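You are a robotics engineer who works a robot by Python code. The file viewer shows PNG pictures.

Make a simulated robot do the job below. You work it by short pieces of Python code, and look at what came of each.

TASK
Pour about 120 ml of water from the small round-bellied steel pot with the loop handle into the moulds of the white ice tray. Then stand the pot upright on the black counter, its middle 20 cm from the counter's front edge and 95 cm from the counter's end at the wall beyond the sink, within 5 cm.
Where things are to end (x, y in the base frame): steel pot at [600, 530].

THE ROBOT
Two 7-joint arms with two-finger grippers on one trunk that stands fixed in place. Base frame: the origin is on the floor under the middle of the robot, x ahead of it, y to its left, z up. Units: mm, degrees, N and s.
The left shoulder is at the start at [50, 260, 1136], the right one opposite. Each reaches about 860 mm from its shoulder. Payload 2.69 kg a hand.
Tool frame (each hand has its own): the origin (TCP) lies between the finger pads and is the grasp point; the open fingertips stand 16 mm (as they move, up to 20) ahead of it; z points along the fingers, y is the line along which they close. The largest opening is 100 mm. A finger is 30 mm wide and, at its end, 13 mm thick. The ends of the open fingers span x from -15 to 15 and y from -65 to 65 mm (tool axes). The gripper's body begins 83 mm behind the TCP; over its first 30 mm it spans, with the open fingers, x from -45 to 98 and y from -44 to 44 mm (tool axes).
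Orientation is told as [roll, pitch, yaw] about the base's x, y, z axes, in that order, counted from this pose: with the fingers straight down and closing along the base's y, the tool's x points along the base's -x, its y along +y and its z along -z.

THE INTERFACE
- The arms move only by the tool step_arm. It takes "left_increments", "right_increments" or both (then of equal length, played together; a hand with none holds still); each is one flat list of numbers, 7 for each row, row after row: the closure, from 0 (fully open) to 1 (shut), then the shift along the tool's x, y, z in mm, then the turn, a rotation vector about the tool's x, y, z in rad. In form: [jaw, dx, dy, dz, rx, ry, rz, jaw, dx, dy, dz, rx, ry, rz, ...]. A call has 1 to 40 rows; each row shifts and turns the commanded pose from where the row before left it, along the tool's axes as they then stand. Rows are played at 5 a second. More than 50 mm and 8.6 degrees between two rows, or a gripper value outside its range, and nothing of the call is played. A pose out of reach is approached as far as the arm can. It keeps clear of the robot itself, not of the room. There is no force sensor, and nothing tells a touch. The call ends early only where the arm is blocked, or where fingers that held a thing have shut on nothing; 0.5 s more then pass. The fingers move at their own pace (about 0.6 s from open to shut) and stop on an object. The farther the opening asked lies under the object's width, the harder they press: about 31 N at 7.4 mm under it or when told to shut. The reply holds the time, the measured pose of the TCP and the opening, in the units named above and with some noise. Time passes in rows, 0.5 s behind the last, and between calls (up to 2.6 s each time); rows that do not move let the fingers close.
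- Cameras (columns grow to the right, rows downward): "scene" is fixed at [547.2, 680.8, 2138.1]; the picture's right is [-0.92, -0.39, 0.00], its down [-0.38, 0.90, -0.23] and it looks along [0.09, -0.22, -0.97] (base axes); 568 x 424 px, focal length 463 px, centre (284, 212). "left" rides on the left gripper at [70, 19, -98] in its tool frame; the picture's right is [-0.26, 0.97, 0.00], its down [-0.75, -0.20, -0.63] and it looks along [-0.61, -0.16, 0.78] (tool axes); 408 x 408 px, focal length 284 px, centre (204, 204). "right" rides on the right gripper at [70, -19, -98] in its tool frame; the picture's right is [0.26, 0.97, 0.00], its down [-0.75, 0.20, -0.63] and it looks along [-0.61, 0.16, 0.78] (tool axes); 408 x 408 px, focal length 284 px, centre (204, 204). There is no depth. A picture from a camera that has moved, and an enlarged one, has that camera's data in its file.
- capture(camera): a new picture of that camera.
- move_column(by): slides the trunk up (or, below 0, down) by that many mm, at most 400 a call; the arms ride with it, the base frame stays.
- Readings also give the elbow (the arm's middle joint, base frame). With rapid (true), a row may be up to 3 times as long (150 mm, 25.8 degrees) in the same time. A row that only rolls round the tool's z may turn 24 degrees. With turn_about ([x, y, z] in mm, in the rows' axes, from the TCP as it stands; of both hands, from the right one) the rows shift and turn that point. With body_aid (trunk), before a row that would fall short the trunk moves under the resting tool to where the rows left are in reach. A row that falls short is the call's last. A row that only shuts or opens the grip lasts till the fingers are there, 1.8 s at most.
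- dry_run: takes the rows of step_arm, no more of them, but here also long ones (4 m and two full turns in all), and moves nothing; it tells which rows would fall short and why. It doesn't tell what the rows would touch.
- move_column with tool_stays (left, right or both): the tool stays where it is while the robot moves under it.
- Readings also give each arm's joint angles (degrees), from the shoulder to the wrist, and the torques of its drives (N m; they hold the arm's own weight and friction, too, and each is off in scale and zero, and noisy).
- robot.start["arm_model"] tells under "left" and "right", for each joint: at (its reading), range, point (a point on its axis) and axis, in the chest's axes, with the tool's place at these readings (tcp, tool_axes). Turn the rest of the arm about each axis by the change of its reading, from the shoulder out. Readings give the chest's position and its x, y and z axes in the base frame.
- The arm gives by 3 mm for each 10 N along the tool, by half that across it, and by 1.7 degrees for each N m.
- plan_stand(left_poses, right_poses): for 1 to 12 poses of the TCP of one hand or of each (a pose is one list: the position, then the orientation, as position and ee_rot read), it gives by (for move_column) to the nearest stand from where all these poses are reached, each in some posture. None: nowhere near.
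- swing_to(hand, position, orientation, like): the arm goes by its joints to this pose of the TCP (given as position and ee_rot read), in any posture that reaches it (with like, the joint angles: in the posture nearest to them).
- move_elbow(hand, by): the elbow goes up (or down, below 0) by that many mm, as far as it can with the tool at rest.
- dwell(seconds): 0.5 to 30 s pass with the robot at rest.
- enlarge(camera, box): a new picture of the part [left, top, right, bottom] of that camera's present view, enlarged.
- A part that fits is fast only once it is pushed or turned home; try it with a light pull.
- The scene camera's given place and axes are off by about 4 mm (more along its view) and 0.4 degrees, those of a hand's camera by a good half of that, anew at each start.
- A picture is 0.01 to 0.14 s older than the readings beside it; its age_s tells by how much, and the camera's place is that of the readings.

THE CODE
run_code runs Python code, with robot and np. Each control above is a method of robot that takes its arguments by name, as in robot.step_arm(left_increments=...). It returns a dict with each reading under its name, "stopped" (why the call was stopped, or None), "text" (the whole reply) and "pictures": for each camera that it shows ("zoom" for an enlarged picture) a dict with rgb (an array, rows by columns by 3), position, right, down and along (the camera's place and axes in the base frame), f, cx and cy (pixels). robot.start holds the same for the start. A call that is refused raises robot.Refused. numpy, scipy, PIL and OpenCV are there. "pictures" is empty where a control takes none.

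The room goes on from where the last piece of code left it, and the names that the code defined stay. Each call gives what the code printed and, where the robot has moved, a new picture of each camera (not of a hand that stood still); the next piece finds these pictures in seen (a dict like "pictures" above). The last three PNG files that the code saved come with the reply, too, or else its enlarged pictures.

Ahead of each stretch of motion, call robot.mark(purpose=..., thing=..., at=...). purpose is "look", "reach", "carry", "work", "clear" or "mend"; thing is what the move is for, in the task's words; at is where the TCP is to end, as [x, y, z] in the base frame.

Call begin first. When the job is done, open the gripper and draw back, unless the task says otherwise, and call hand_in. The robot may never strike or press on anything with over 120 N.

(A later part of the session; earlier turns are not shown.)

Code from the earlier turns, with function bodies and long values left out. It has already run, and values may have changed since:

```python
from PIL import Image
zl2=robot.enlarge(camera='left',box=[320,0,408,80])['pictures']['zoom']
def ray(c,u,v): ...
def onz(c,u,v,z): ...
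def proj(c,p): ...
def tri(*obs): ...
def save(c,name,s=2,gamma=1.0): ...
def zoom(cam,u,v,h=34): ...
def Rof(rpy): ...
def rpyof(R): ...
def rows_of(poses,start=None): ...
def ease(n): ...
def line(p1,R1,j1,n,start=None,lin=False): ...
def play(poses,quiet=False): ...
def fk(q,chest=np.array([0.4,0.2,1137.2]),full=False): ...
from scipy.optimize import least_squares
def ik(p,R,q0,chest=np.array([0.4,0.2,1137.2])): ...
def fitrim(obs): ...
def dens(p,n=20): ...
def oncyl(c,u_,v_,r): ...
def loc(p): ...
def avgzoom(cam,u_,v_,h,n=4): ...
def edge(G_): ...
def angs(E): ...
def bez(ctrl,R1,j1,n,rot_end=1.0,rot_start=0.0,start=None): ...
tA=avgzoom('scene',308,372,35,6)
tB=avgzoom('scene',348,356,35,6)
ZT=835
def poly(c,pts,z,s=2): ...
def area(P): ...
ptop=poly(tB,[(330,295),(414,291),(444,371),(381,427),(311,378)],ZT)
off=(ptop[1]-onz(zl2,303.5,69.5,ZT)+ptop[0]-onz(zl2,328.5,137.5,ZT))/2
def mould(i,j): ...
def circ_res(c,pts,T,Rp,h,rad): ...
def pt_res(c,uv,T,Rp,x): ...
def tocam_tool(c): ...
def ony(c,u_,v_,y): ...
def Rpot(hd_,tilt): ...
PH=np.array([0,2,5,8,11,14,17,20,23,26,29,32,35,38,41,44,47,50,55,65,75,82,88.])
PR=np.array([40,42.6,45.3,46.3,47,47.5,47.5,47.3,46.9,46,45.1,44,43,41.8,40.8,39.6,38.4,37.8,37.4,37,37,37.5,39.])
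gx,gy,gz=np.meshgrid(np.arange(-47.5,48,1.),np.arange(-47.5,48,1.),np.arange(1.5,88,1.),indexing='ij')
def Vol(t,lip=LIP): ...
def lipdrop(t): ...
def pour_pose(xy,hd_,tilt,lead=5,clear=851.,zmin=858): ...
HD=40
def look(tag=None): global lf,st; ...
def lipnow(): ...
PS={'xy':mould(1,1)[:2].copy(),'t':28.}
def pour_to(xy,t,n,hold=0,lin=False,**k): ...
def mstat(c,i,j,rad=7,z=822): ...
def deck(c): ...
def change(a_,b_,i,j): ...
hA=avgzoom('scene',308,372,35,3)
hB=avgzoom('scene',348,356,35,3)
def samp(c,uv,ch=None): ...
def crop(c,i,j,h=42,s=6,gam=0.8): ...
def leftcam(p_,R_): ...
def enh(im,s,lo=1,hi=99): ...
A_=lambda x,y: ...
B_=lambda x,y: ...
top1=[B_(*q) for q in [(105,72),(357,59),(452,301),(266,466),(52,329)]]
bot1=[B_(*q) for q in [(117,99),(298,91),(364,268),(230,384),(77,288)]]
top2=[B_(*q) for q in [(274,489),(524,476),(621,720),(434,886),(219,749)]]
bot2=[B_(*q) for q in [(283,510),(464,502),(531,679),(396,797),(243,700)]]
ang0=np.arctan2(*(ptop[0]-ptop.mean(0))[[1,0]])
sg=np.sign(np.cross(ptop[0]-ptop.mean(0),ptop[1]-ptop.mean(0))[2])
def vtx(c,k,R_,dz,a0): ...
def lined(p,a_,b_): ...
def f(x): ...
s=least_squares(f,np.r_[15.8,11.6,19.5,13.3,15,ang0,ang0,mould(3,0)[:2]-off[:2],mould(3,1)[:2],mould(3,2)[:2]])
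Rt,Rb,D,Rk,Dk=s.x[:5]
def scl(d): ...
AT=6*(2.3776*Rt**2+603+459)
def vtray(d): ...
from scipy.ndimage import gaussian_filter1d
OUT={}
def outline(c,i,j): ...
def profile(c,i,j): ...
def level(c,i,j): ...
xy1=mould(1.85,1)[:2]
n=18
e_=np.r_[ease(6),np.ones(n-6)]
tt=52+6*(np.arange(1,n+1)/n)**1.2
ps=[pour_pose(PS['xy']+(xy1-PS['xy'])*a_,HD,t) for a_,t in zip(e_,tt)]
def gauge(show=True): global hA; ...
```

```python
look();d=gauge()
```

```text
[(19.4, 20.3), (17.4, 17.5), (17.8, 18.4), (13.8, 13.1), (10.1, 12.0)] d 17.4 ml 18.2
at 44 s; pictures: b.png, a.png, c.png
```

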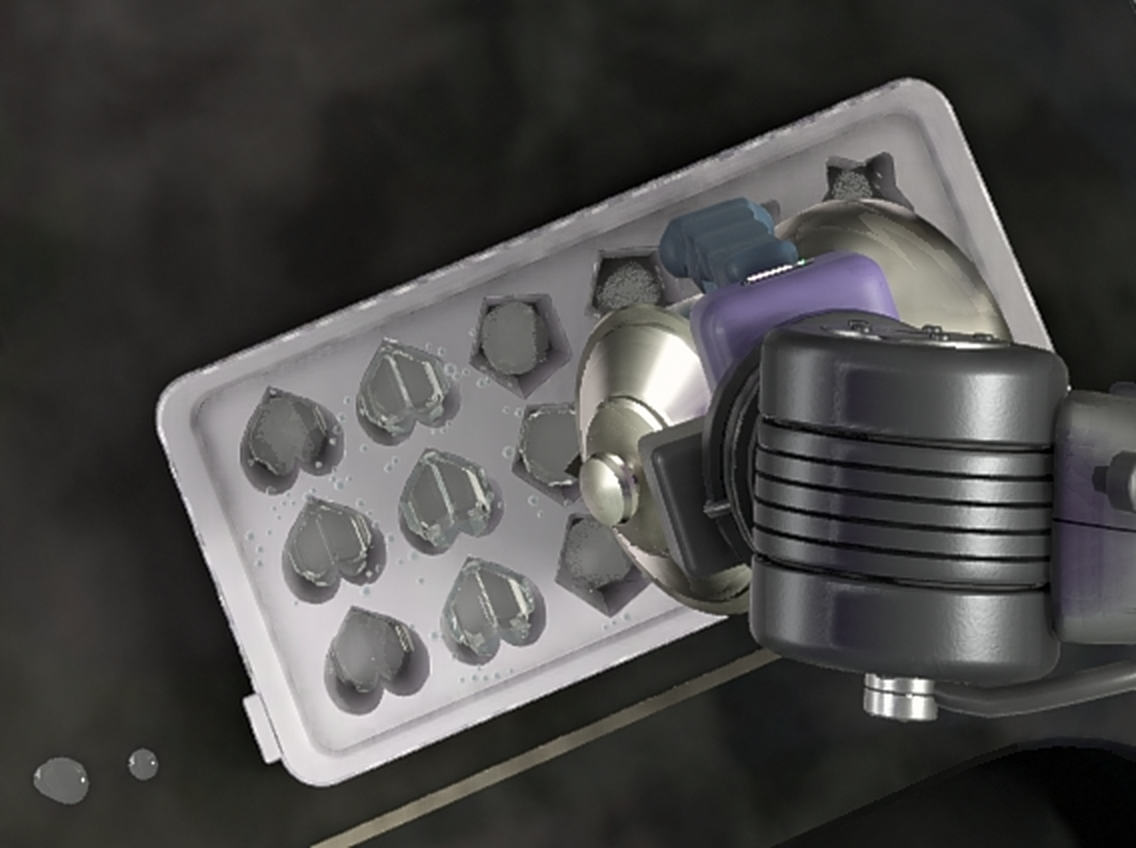

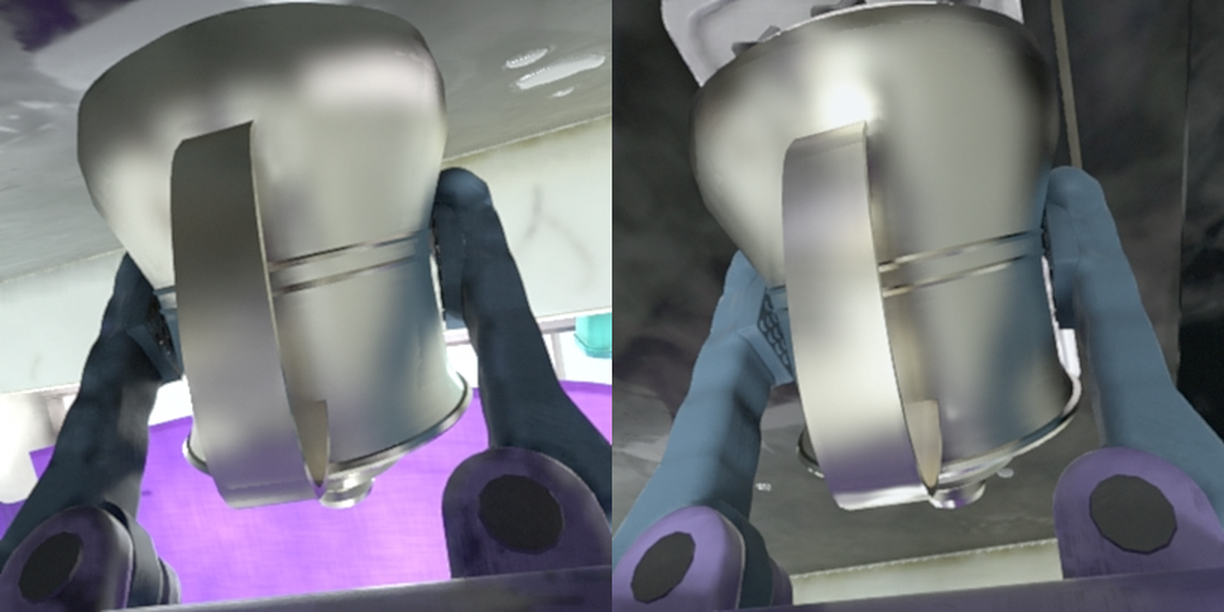

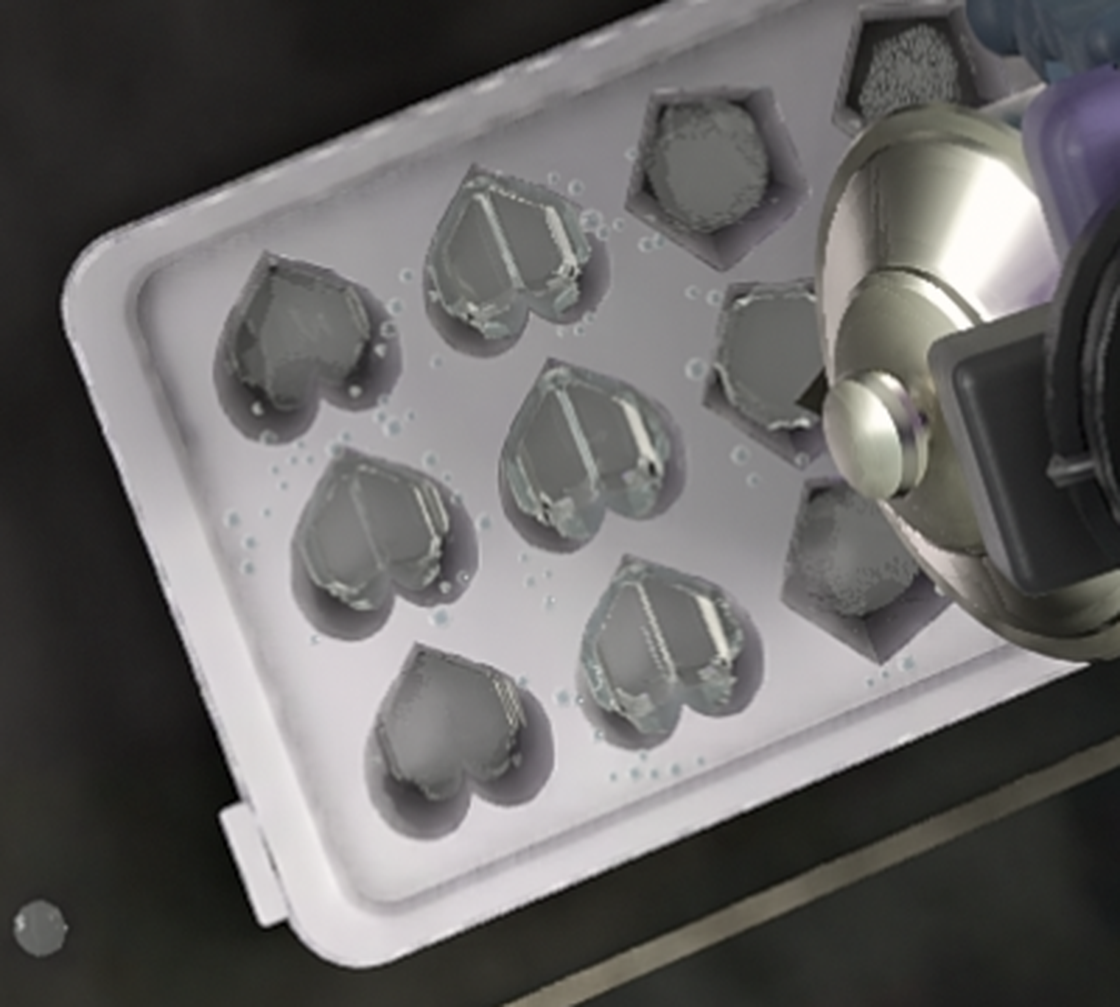

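```python
d=gauge()
```

```text
[(19.5, 20.3), (17.2, 17.5), (19.0, 19.0), (11.8, 12.9), (10.8, 12.7)] d 17.2 ml 19.6
at 48 s; pictures: c.png
```

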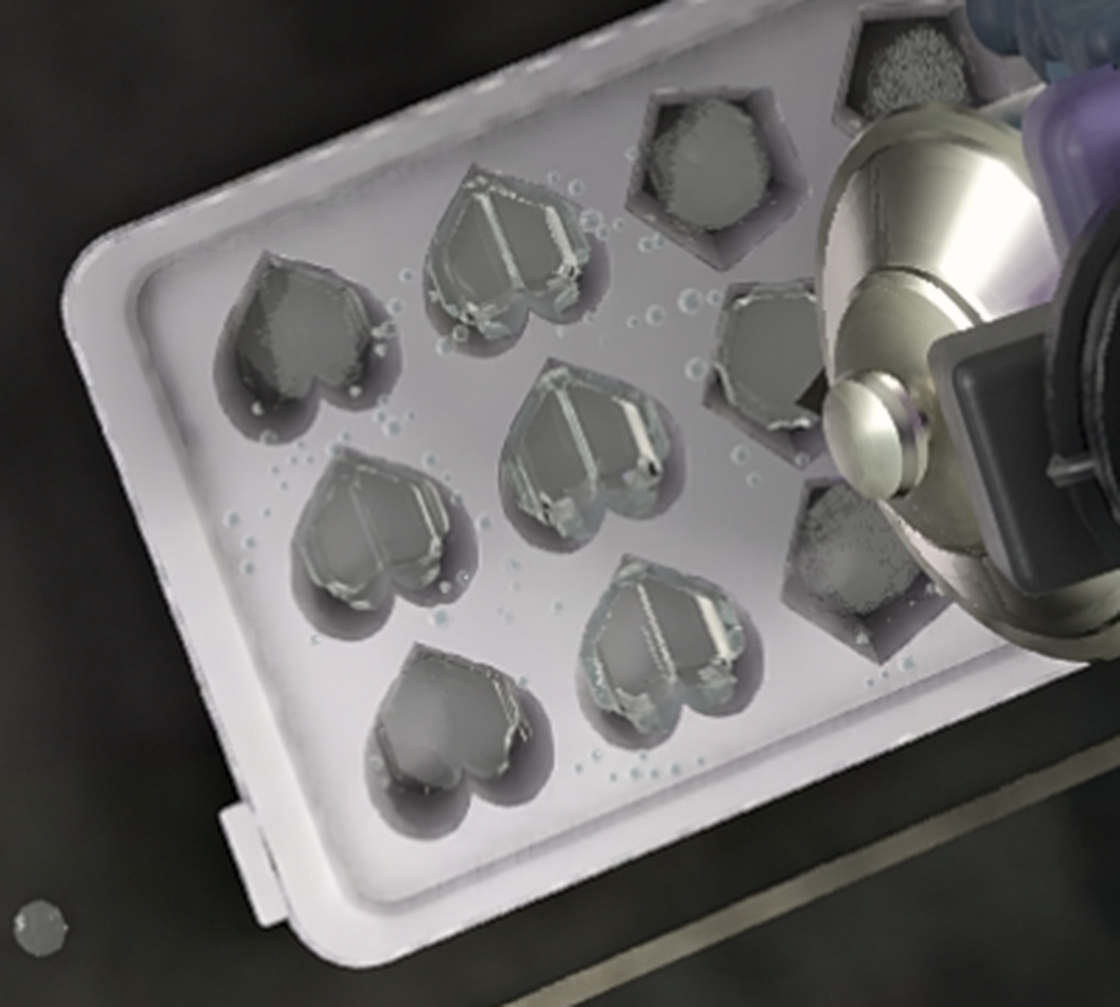

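```python
xy2=mould(2.85,1)[:2]
robot.mark(purpose='work',thing='pour water from the steel pot into the ice tray moulds',at=list(map(float,pour_pose(xy2,HD,64)[0])))
n=18;e_=np.r_[ease(6),np.ones(n-6)];tt=58+6*(np.arange(1,n+1)/n)**1.2
ps=[pour_pose(PS['xy']+(xy2-PS['xy'])*a_,HD,t) for a_,t in zip(e_,tt)]
ps+=[ps[-1]]*6
r=play(ps);PS['xy']=xy2;PS['t']=64
s64=zoom('scene',325,364,45);save(s64,'a.png',2,0.8)
r=pour_to(xy2,60,4,hold=4)
st=zoom('scene',325,364,45);save(st,'b.png',2,0.8)
d=gauge()
```

```text
t 53.1 stopped None cmd [336.76 686.95 915.85] [ 0.  6. 40.]
   left_position [336.0, 685.6, 916.7]
   left_ee_rot [-0.2, 5.9, 40.1]
   left_gripper_width 78.5
   left_joint angles [24.4, 96.4, -34.9, 77.0, 100.6, -86.6, 22.9]
   left_joint torques [6.35, 15.9, 7.99, -1.04, 0.08, -0.13, 0.02]
   left_elbow [51.7, 589.6, 1164.1]
   chest position [0.5, 0.4, 1137.7]
t 56.0 stopped None cmd [334.65 685.17 917.6 ] [ 0.  2. 40.]
   left_position [334.5, 686.4, 919.1]
   left_ee_rot [-0.2, 1.9, 40.0]
   left_gripper_width 78.5
   left_joint angles [24.7, 101.1, -39.6, 81.6, 103.2, -79.0, 24.1]
   left_joint torques [5.49, 14.77, 8.1, -1.83, 0.04, -0.04, 0.05]
   left_elbow [43.2, 584.9, 1189.3]
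   chest position [0.5, 0.4, 1137.7]
[(18.7, 18.8), (17.4, 17.3), (18.5, 19.0), (10.7, 12.6), (8.6, 10.5)] d 17.4 ml 18.2
at 58 s; pictures: scene, left, a.png, b.png, c.png
```

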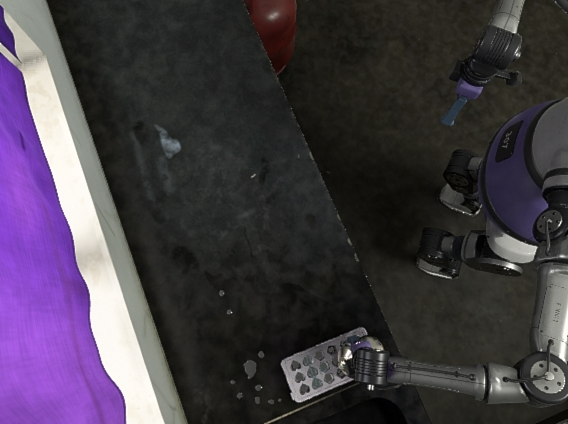

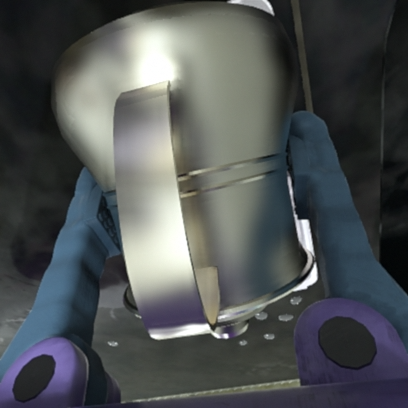

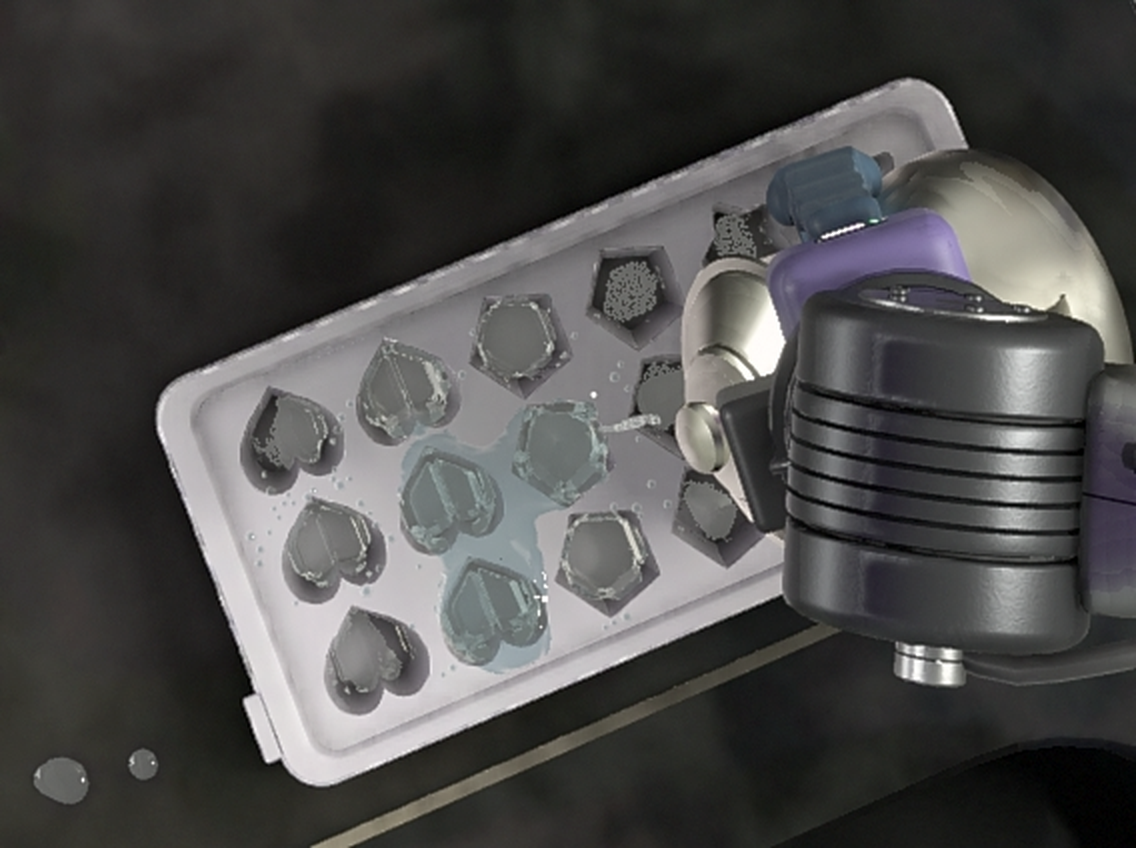

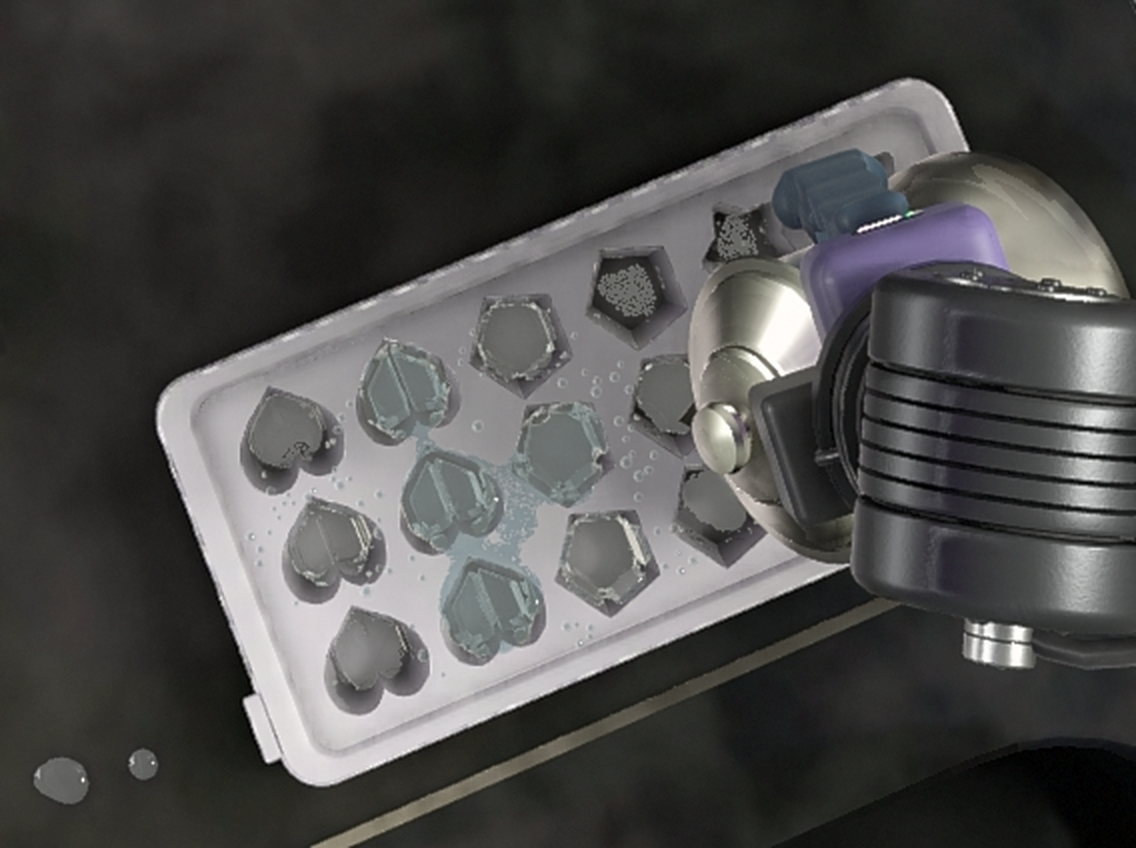

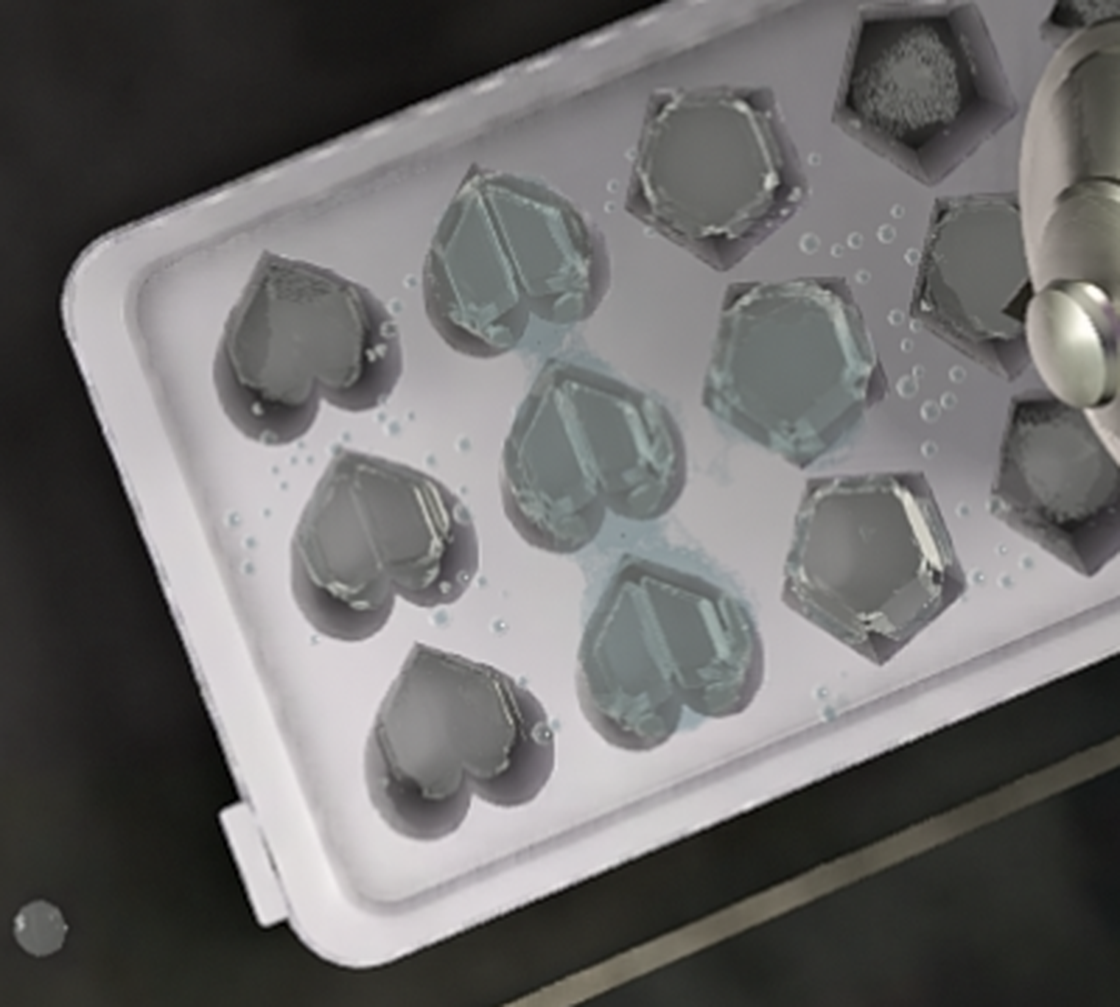

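```python
d=gauge()
```

```text
[(19.5, 18.8), (17.7, 17.7), (18.9, 19.0), (17.0, 16.9), (7.2, 9.1)] d 17.7 ml 16.3
at 62 s; pictures: c.png
```

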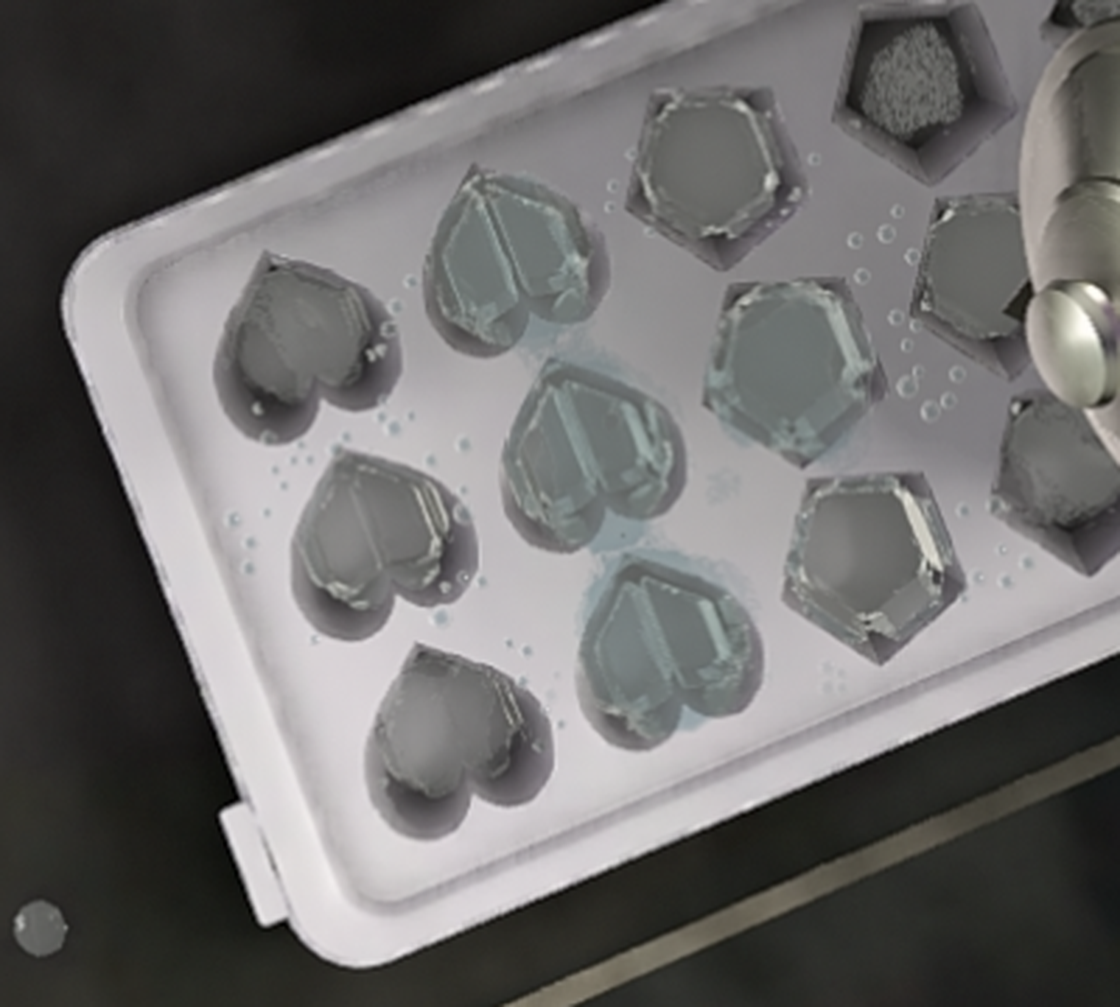

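```python
hA=avgzoom('scene',318,368,35,2)
Image.fromarray(np.vstack([np.hstack([crop(hA,i,j,h=40,s=5) for i in range(4)]) for j in range(3)])).save('a.png')
```

```text
at 66 s; pictures: a.png
```

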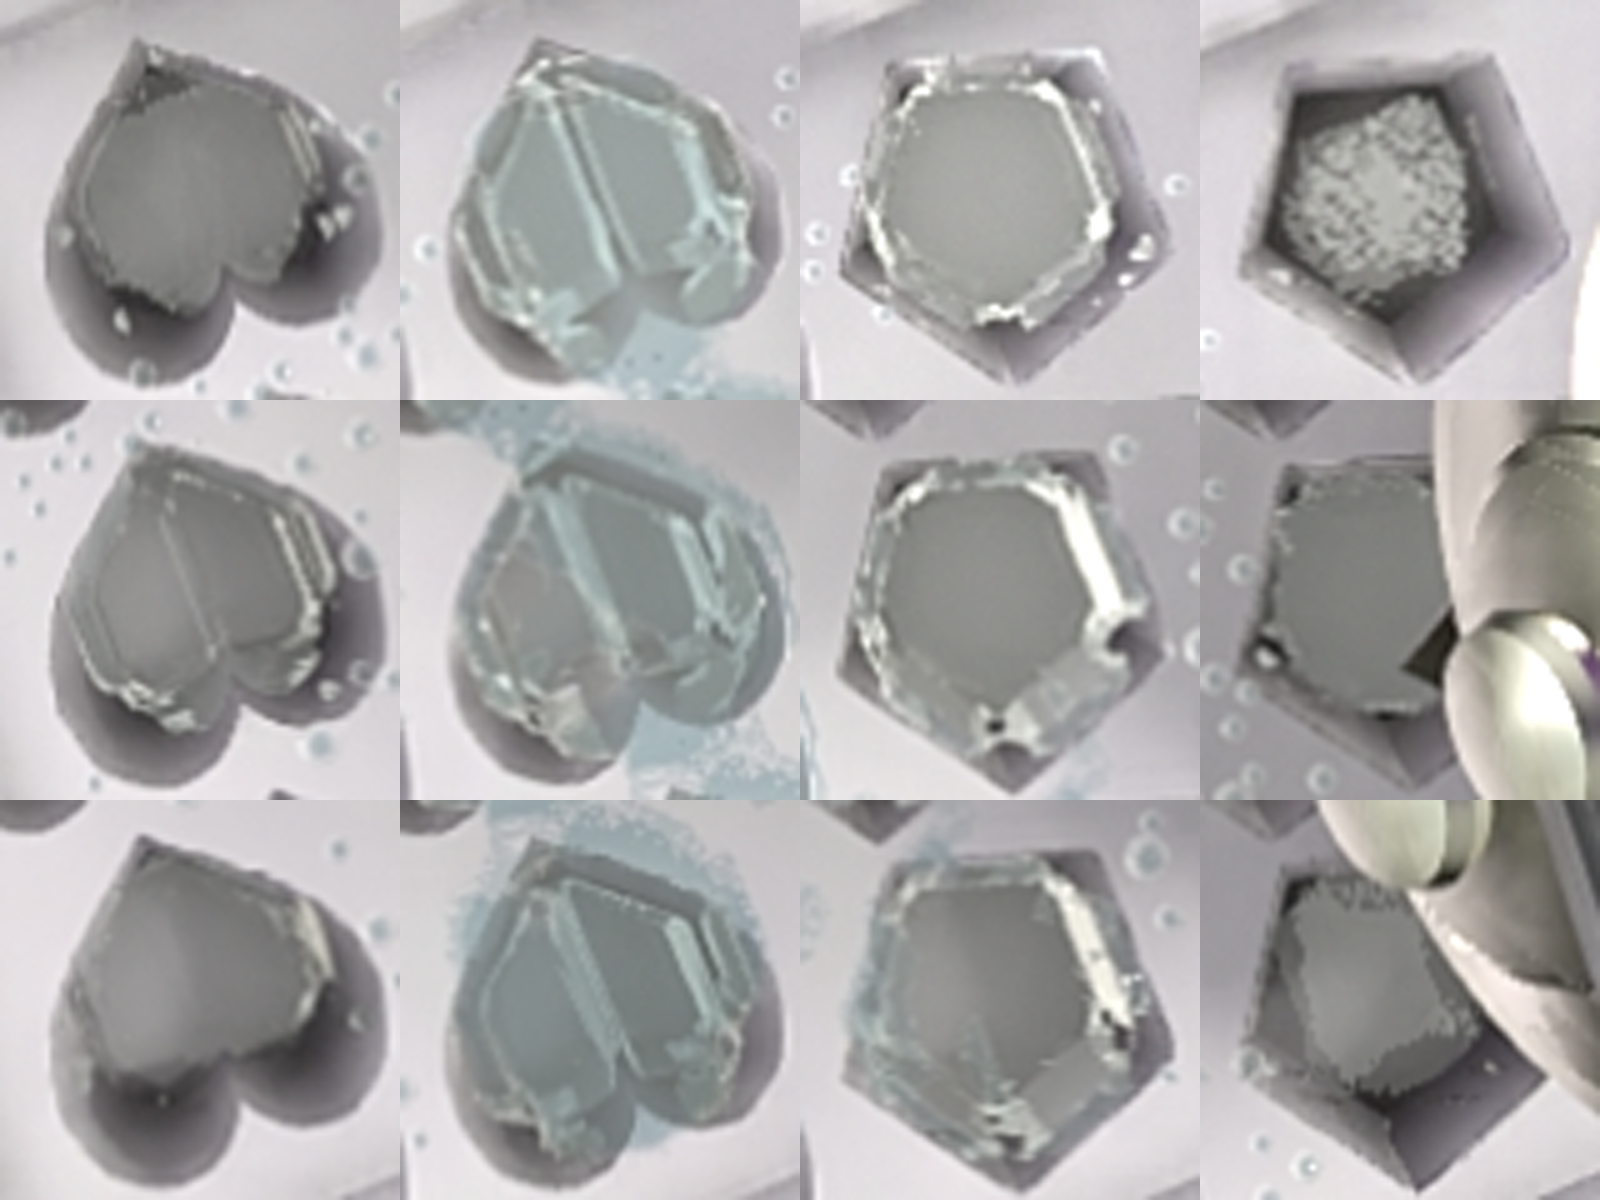

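```python
xy3=mould(3.62,1)[:2]
robot.mark(purpose='work',thing='pour water from the steel pot into the ice tray moulds',at=list(map(float,pour_pose(xy3,HD,70)[0])))
tt=np.r_[np.linspace(60,64,6)[1:],np.linspace(64,70,21)[1:]];e_=np.r_[ease(5),np.ones(20)]
ps=[pour_pose(PS['xy']+(xy3-PS['xy'])*a_,HD,t) for a_,t in zip(e_,tt)]
print(robot.dry_run(left_increments=rows_of(ps))['text'])
r=play(ps);PS['xy']=xy3;PS['t']=70
s70=zoom('scene',325,364,45);save(s70,'a.png',2,0.8)
```

```text
every row is in reach
t 71.8 stopped None cmd [320.7  670.53 912.63] [-0. 12. 40.]
   left_position [320.3, 670.0, 913.5]
   left_ee_rot [0.0, 11.9, 39.8]
   left_gripper_width 78.3
   left_joint angles [23.6, 96.3, -35.3, 77.4, 103.1, -91.1, 23.1]
   left_joint torques [5.59, 15.85, 7.66, -0.86, 0.07, -0.23, 0.07]
   left_elbow [56.2, 589.8, 1164.6]
   chest position [0.5, 0.5, 1137.7]
at 72 s; pictures: scene, left, a.png
```

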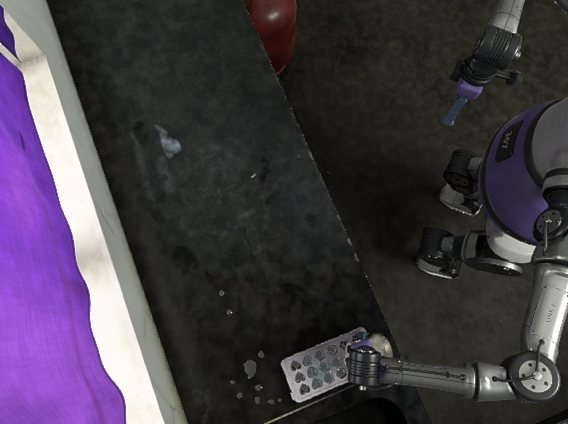

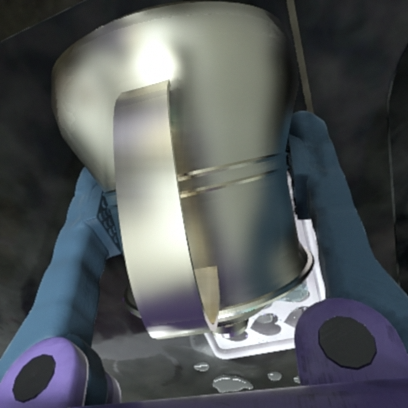

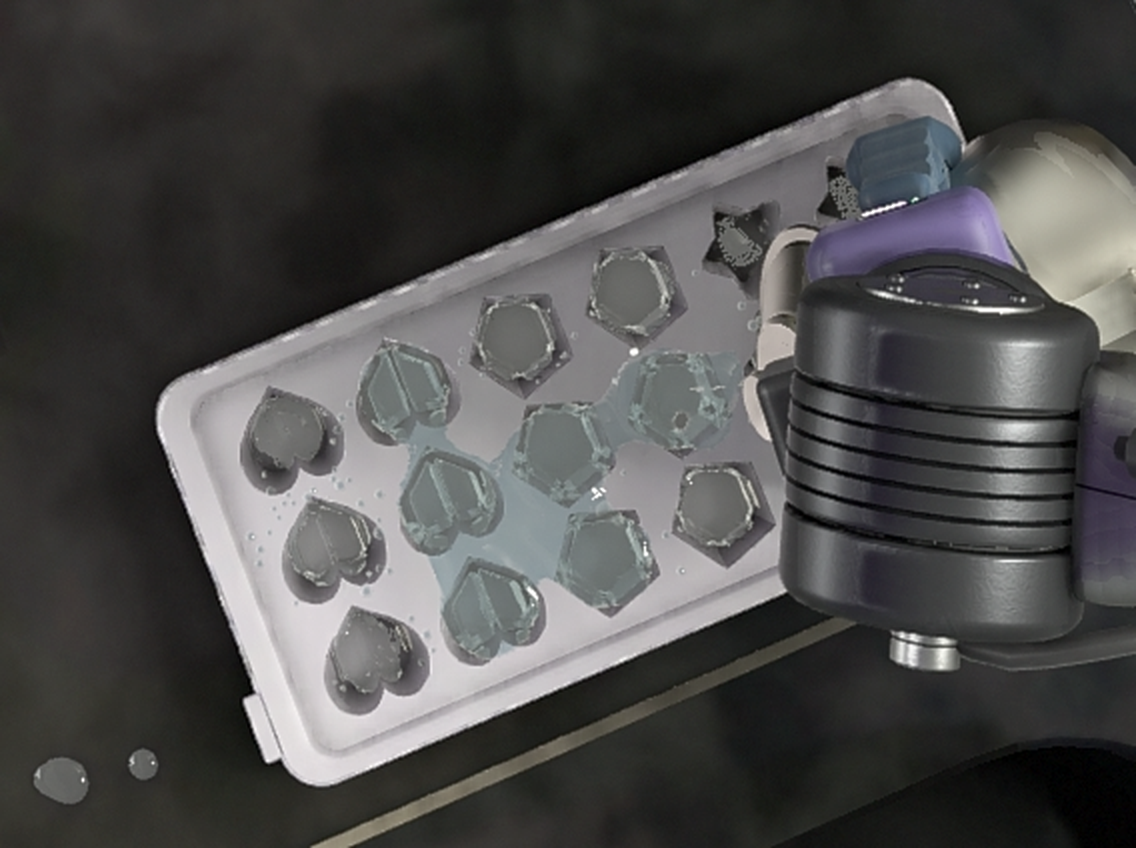

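```python
hA=zoom('scene',318,368,35)
Image.fromarray(np.vstack([np.hstack([crop(hA,i,j,h=40,s=5) for i in range(4)]) for j in range(3)])).save('a.png')
save(hA,'b.png',2,0.8)
lz=zoom('left',262,320,50);save(lz,'c.png',2,1.2)
```

```text
at 77 s; pictures: a.png, b.png, c.png
```

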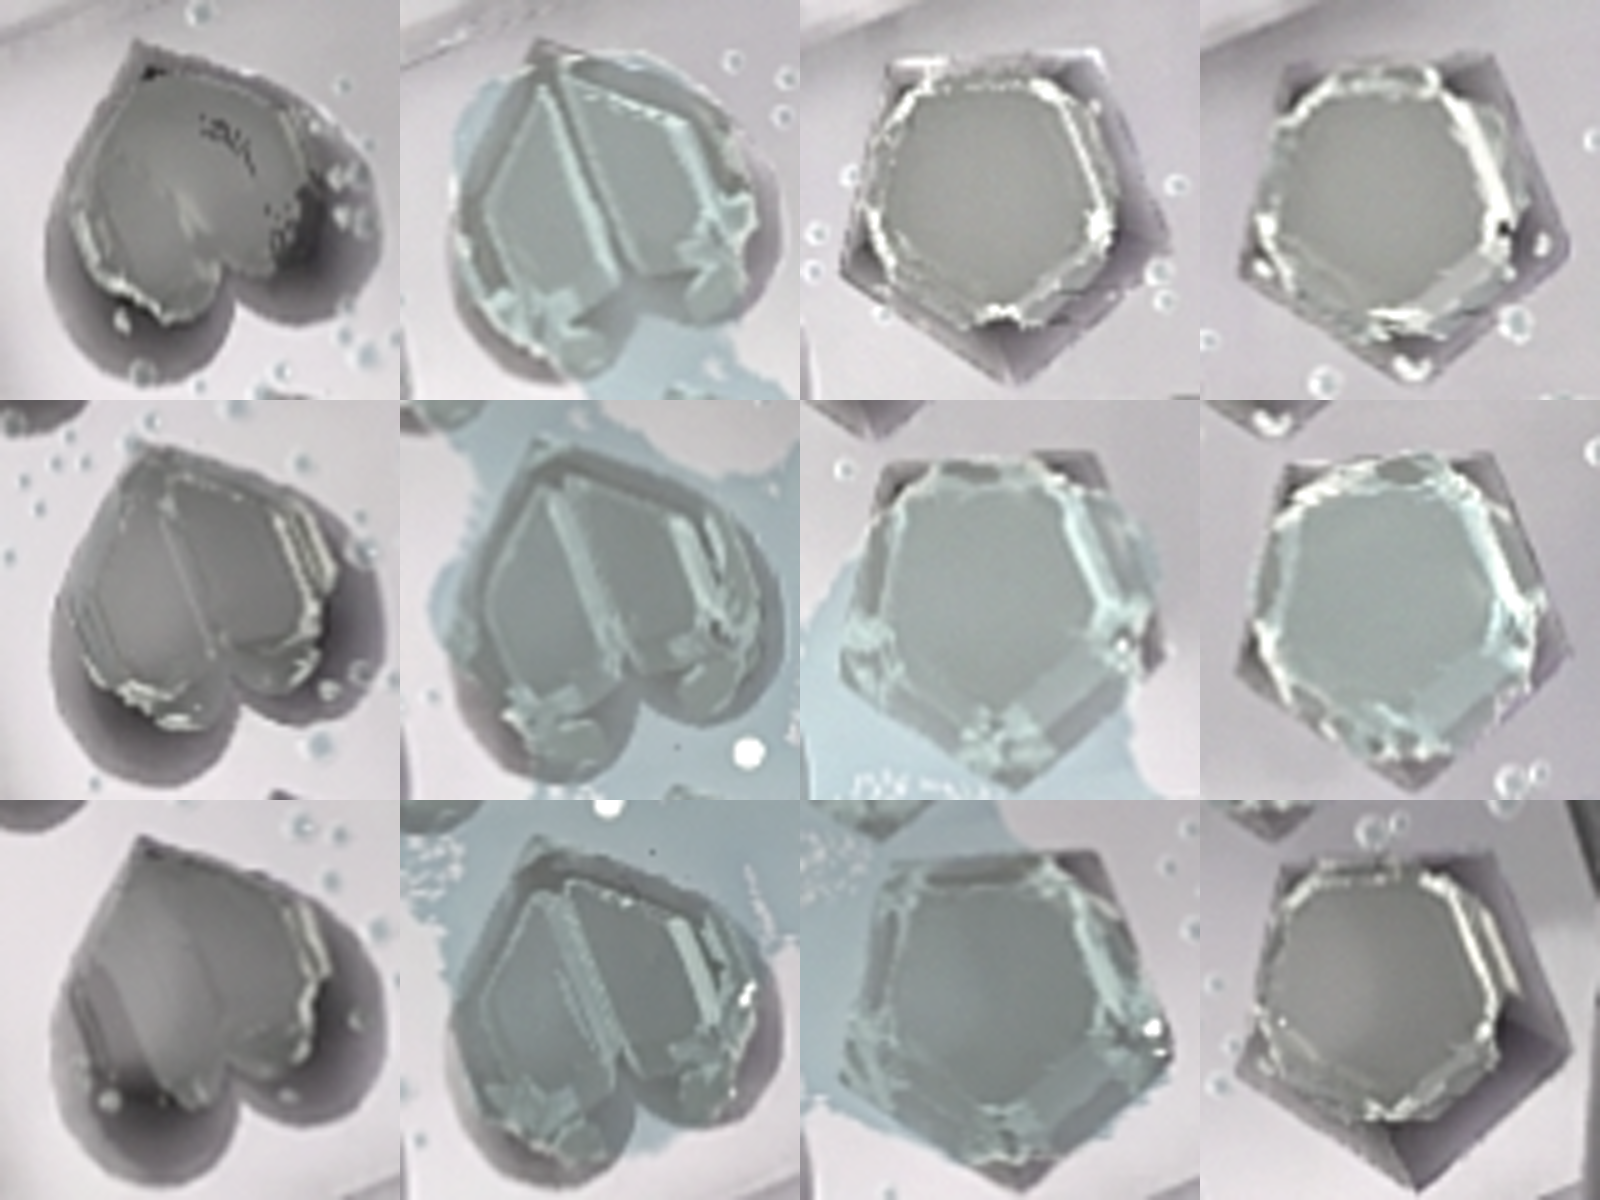

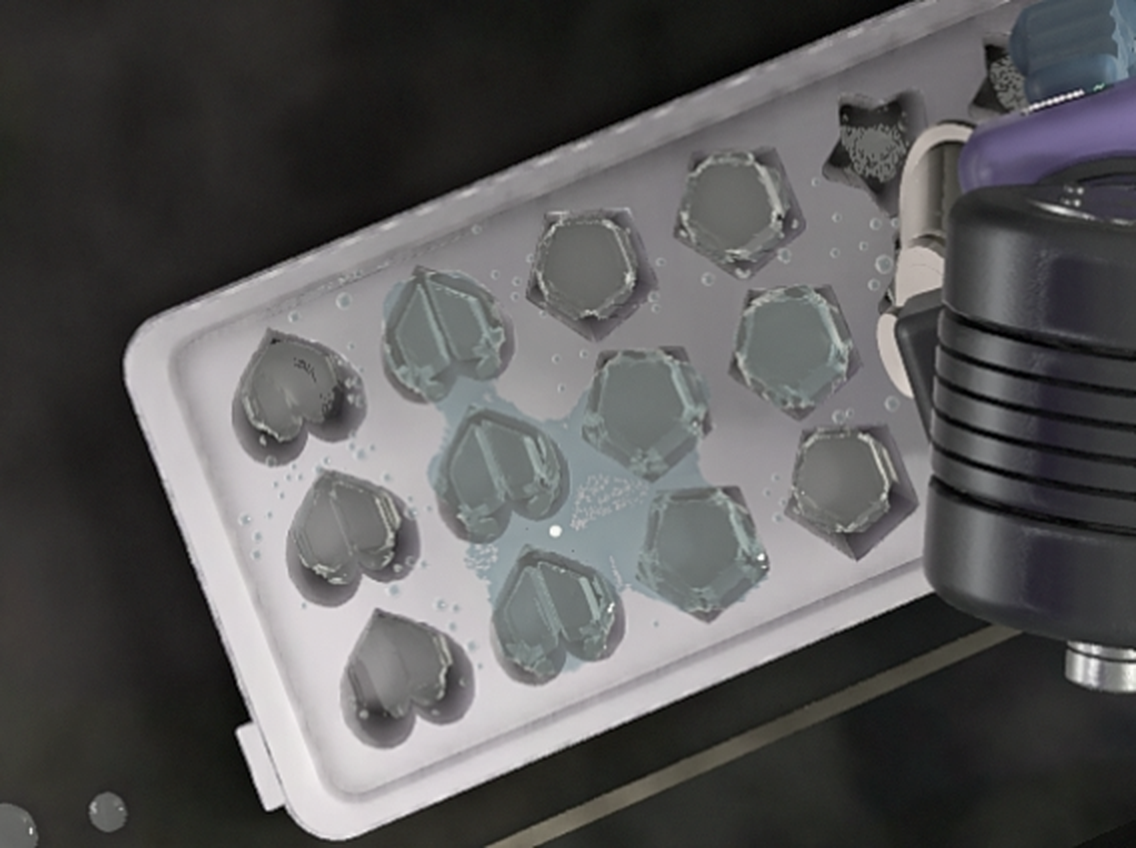

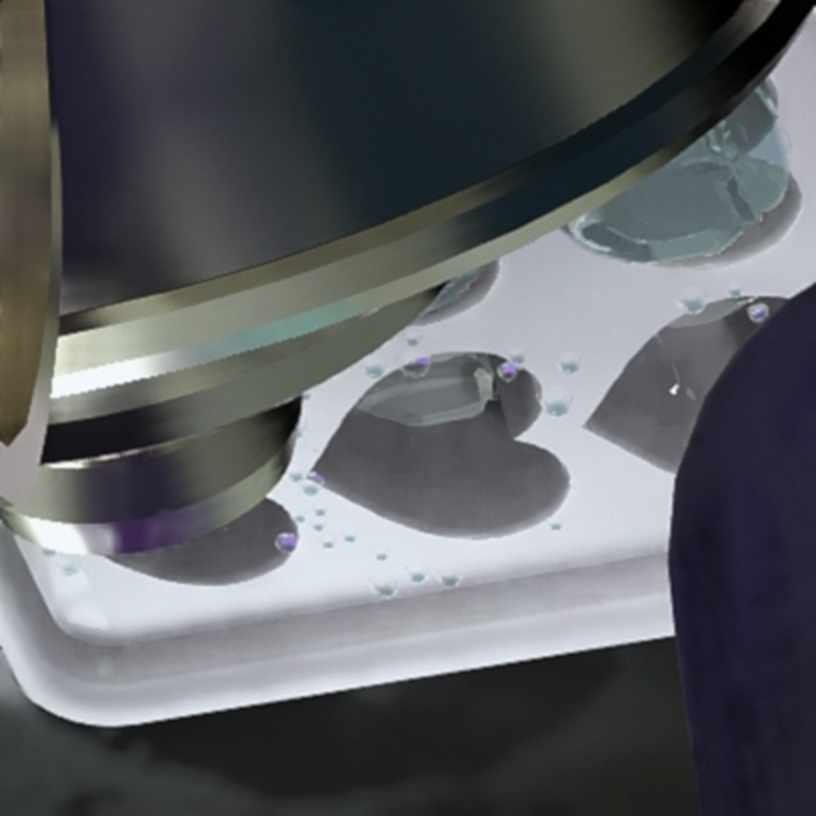

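```python
def Vm(t,wall,dl,weirs):
    m=(np.hypot(gx,gy)<np.interp(gz,PH,PR)-wall)&(gz>wall);t=np.radians(t)
    h=max(z_*np.cos(t)-x_*np.sin(t) for x_,z_ in weirs)+dl
    return round(np.sum(gz[m]*np.cos(t)-gx[m]*np.sin(t)<h)/1000)
for wall in (1,3):
    for dl in (2,5):
        for ws in ([(56.5,84),(37,50)],[(56.5,84),(36,65)],[(38,84)]):
            print(wall,dl,ws,[Vm(t,wall,dl,ws) for t in (50,52,58,64,70,77,84,90)])
xy4=mould(4.5,1)[:2]
robot.mark(purpose='work',thing='pour water from the steel pot into the ice tray moulds',at=list(map(float,pour_pose(xy4,HD,77)[0])))
tt=np.r_[np.linspace(70,70.5,6)[1:],np.linspace(70.5,77,20)[1:]];e_=np.r_[ease(5),np.ones(19)]
ps=[pour_pose(PS['xy']+(xy4-PS['xy'])*a_,HD,t) for a_,t in zip(e_,tt)]
print(robot.dry_run(left_increments=rows_of(ps))['text'])
r=play(ps);PS['xy']=xy4;PS['t']=77
s77=zoom('scene',325,364,45);save(s77,'a.png',2,0.8)
```

```text
1 2 [(56.5, 84), (37, 50)] [129, 114, 76, 56, 44, 32, 22, 15]
1 2 [(56.5, 84), (36, 65)] [150, 140, 113, 89, 69, 48, 31, 19]
1 2 [(38, 84)] [224, 208, 165, 126, 92, 58, 31, 12]
1 5 [(56.5, 84), (37, 50)] [147, 132, 90, 68, 55, 42, 32, 26]
1 5 [(56.5, 84), (36, 65)] [170, 159, 130, 105, 83, 62, 44, 31]
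1 5 [(38, 84)] [247, 231, 186, 146, 110, 74, 44, 22]
3 2 [(56.5, 84), (37, 50)] [109, 96, 62, 44, 34, 24, 16, 10]
3 2 [(56.5, 84), (36, 65)] [128, 119, 95, 73, 55, 37, 22, 12]
3 2 [(38, 84)] [194, 180, 141, 106, 76, 46, 22, 8]
3 5 [(56.5, 84), (37, 50)] [125, 111, 74, 55, 44, 33, 23, 18]
3 5 [(56.5, 84), (36, 65)] [146, 136, 110, 87, 68, 48, 32, 21]
3 5 [(38, 84)] [215, 201, 160, 123, 91, 59, 32, 14]
every row is in reach
t 83.3 stopped None cmd [302.87 652.21 908.63] [ 0. 19. 40.]
   left_position [303.3, 652.2, 909.9]
   left_ee_rot [0.1, 19.1, 40.1]
   left_gripper_width 78.3
   left_joint angles [22.7, 95.8, -35.4, 77.7, 105.7, -96.3, 23.8]
   left_joint torques [6.47, 15.27, 7.87, -1.44, 0.12, -0.53, 0.01]
   left_elbow [59.3, 589.9, 1163.2]
   chest position [0.4, 0.3, 1137.7]
at 84 s; pictures: scene, left, a.png
```

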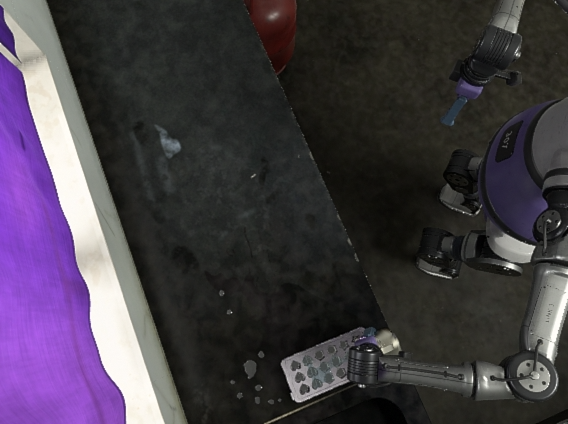

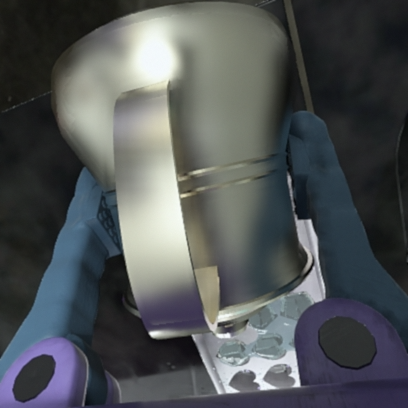

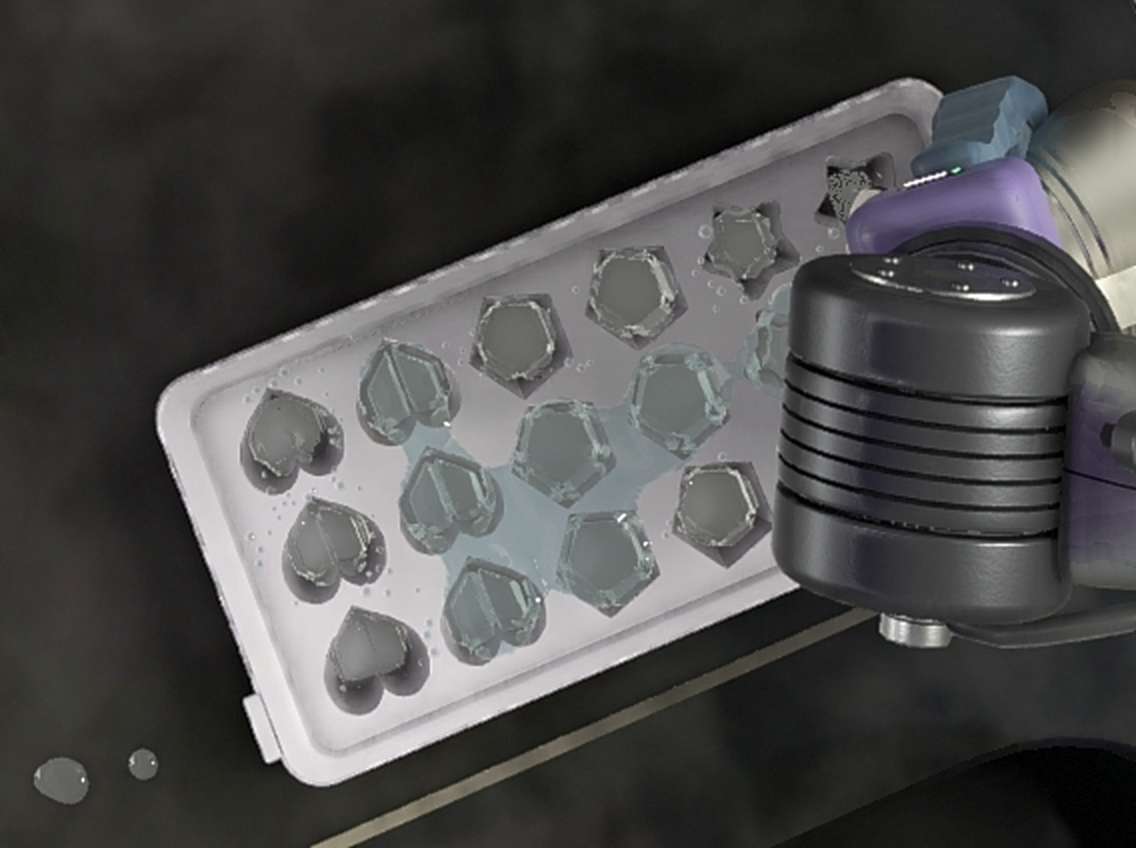

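```python
hA=zoom('scene',322,366,35)
save(hA,'b.png',2,0.8)
lz=zoom('left',255,335,56);save(lz,'c.png',2.5,1.2)
```

```text
at 88 s; pictures: b.png, c.png
```

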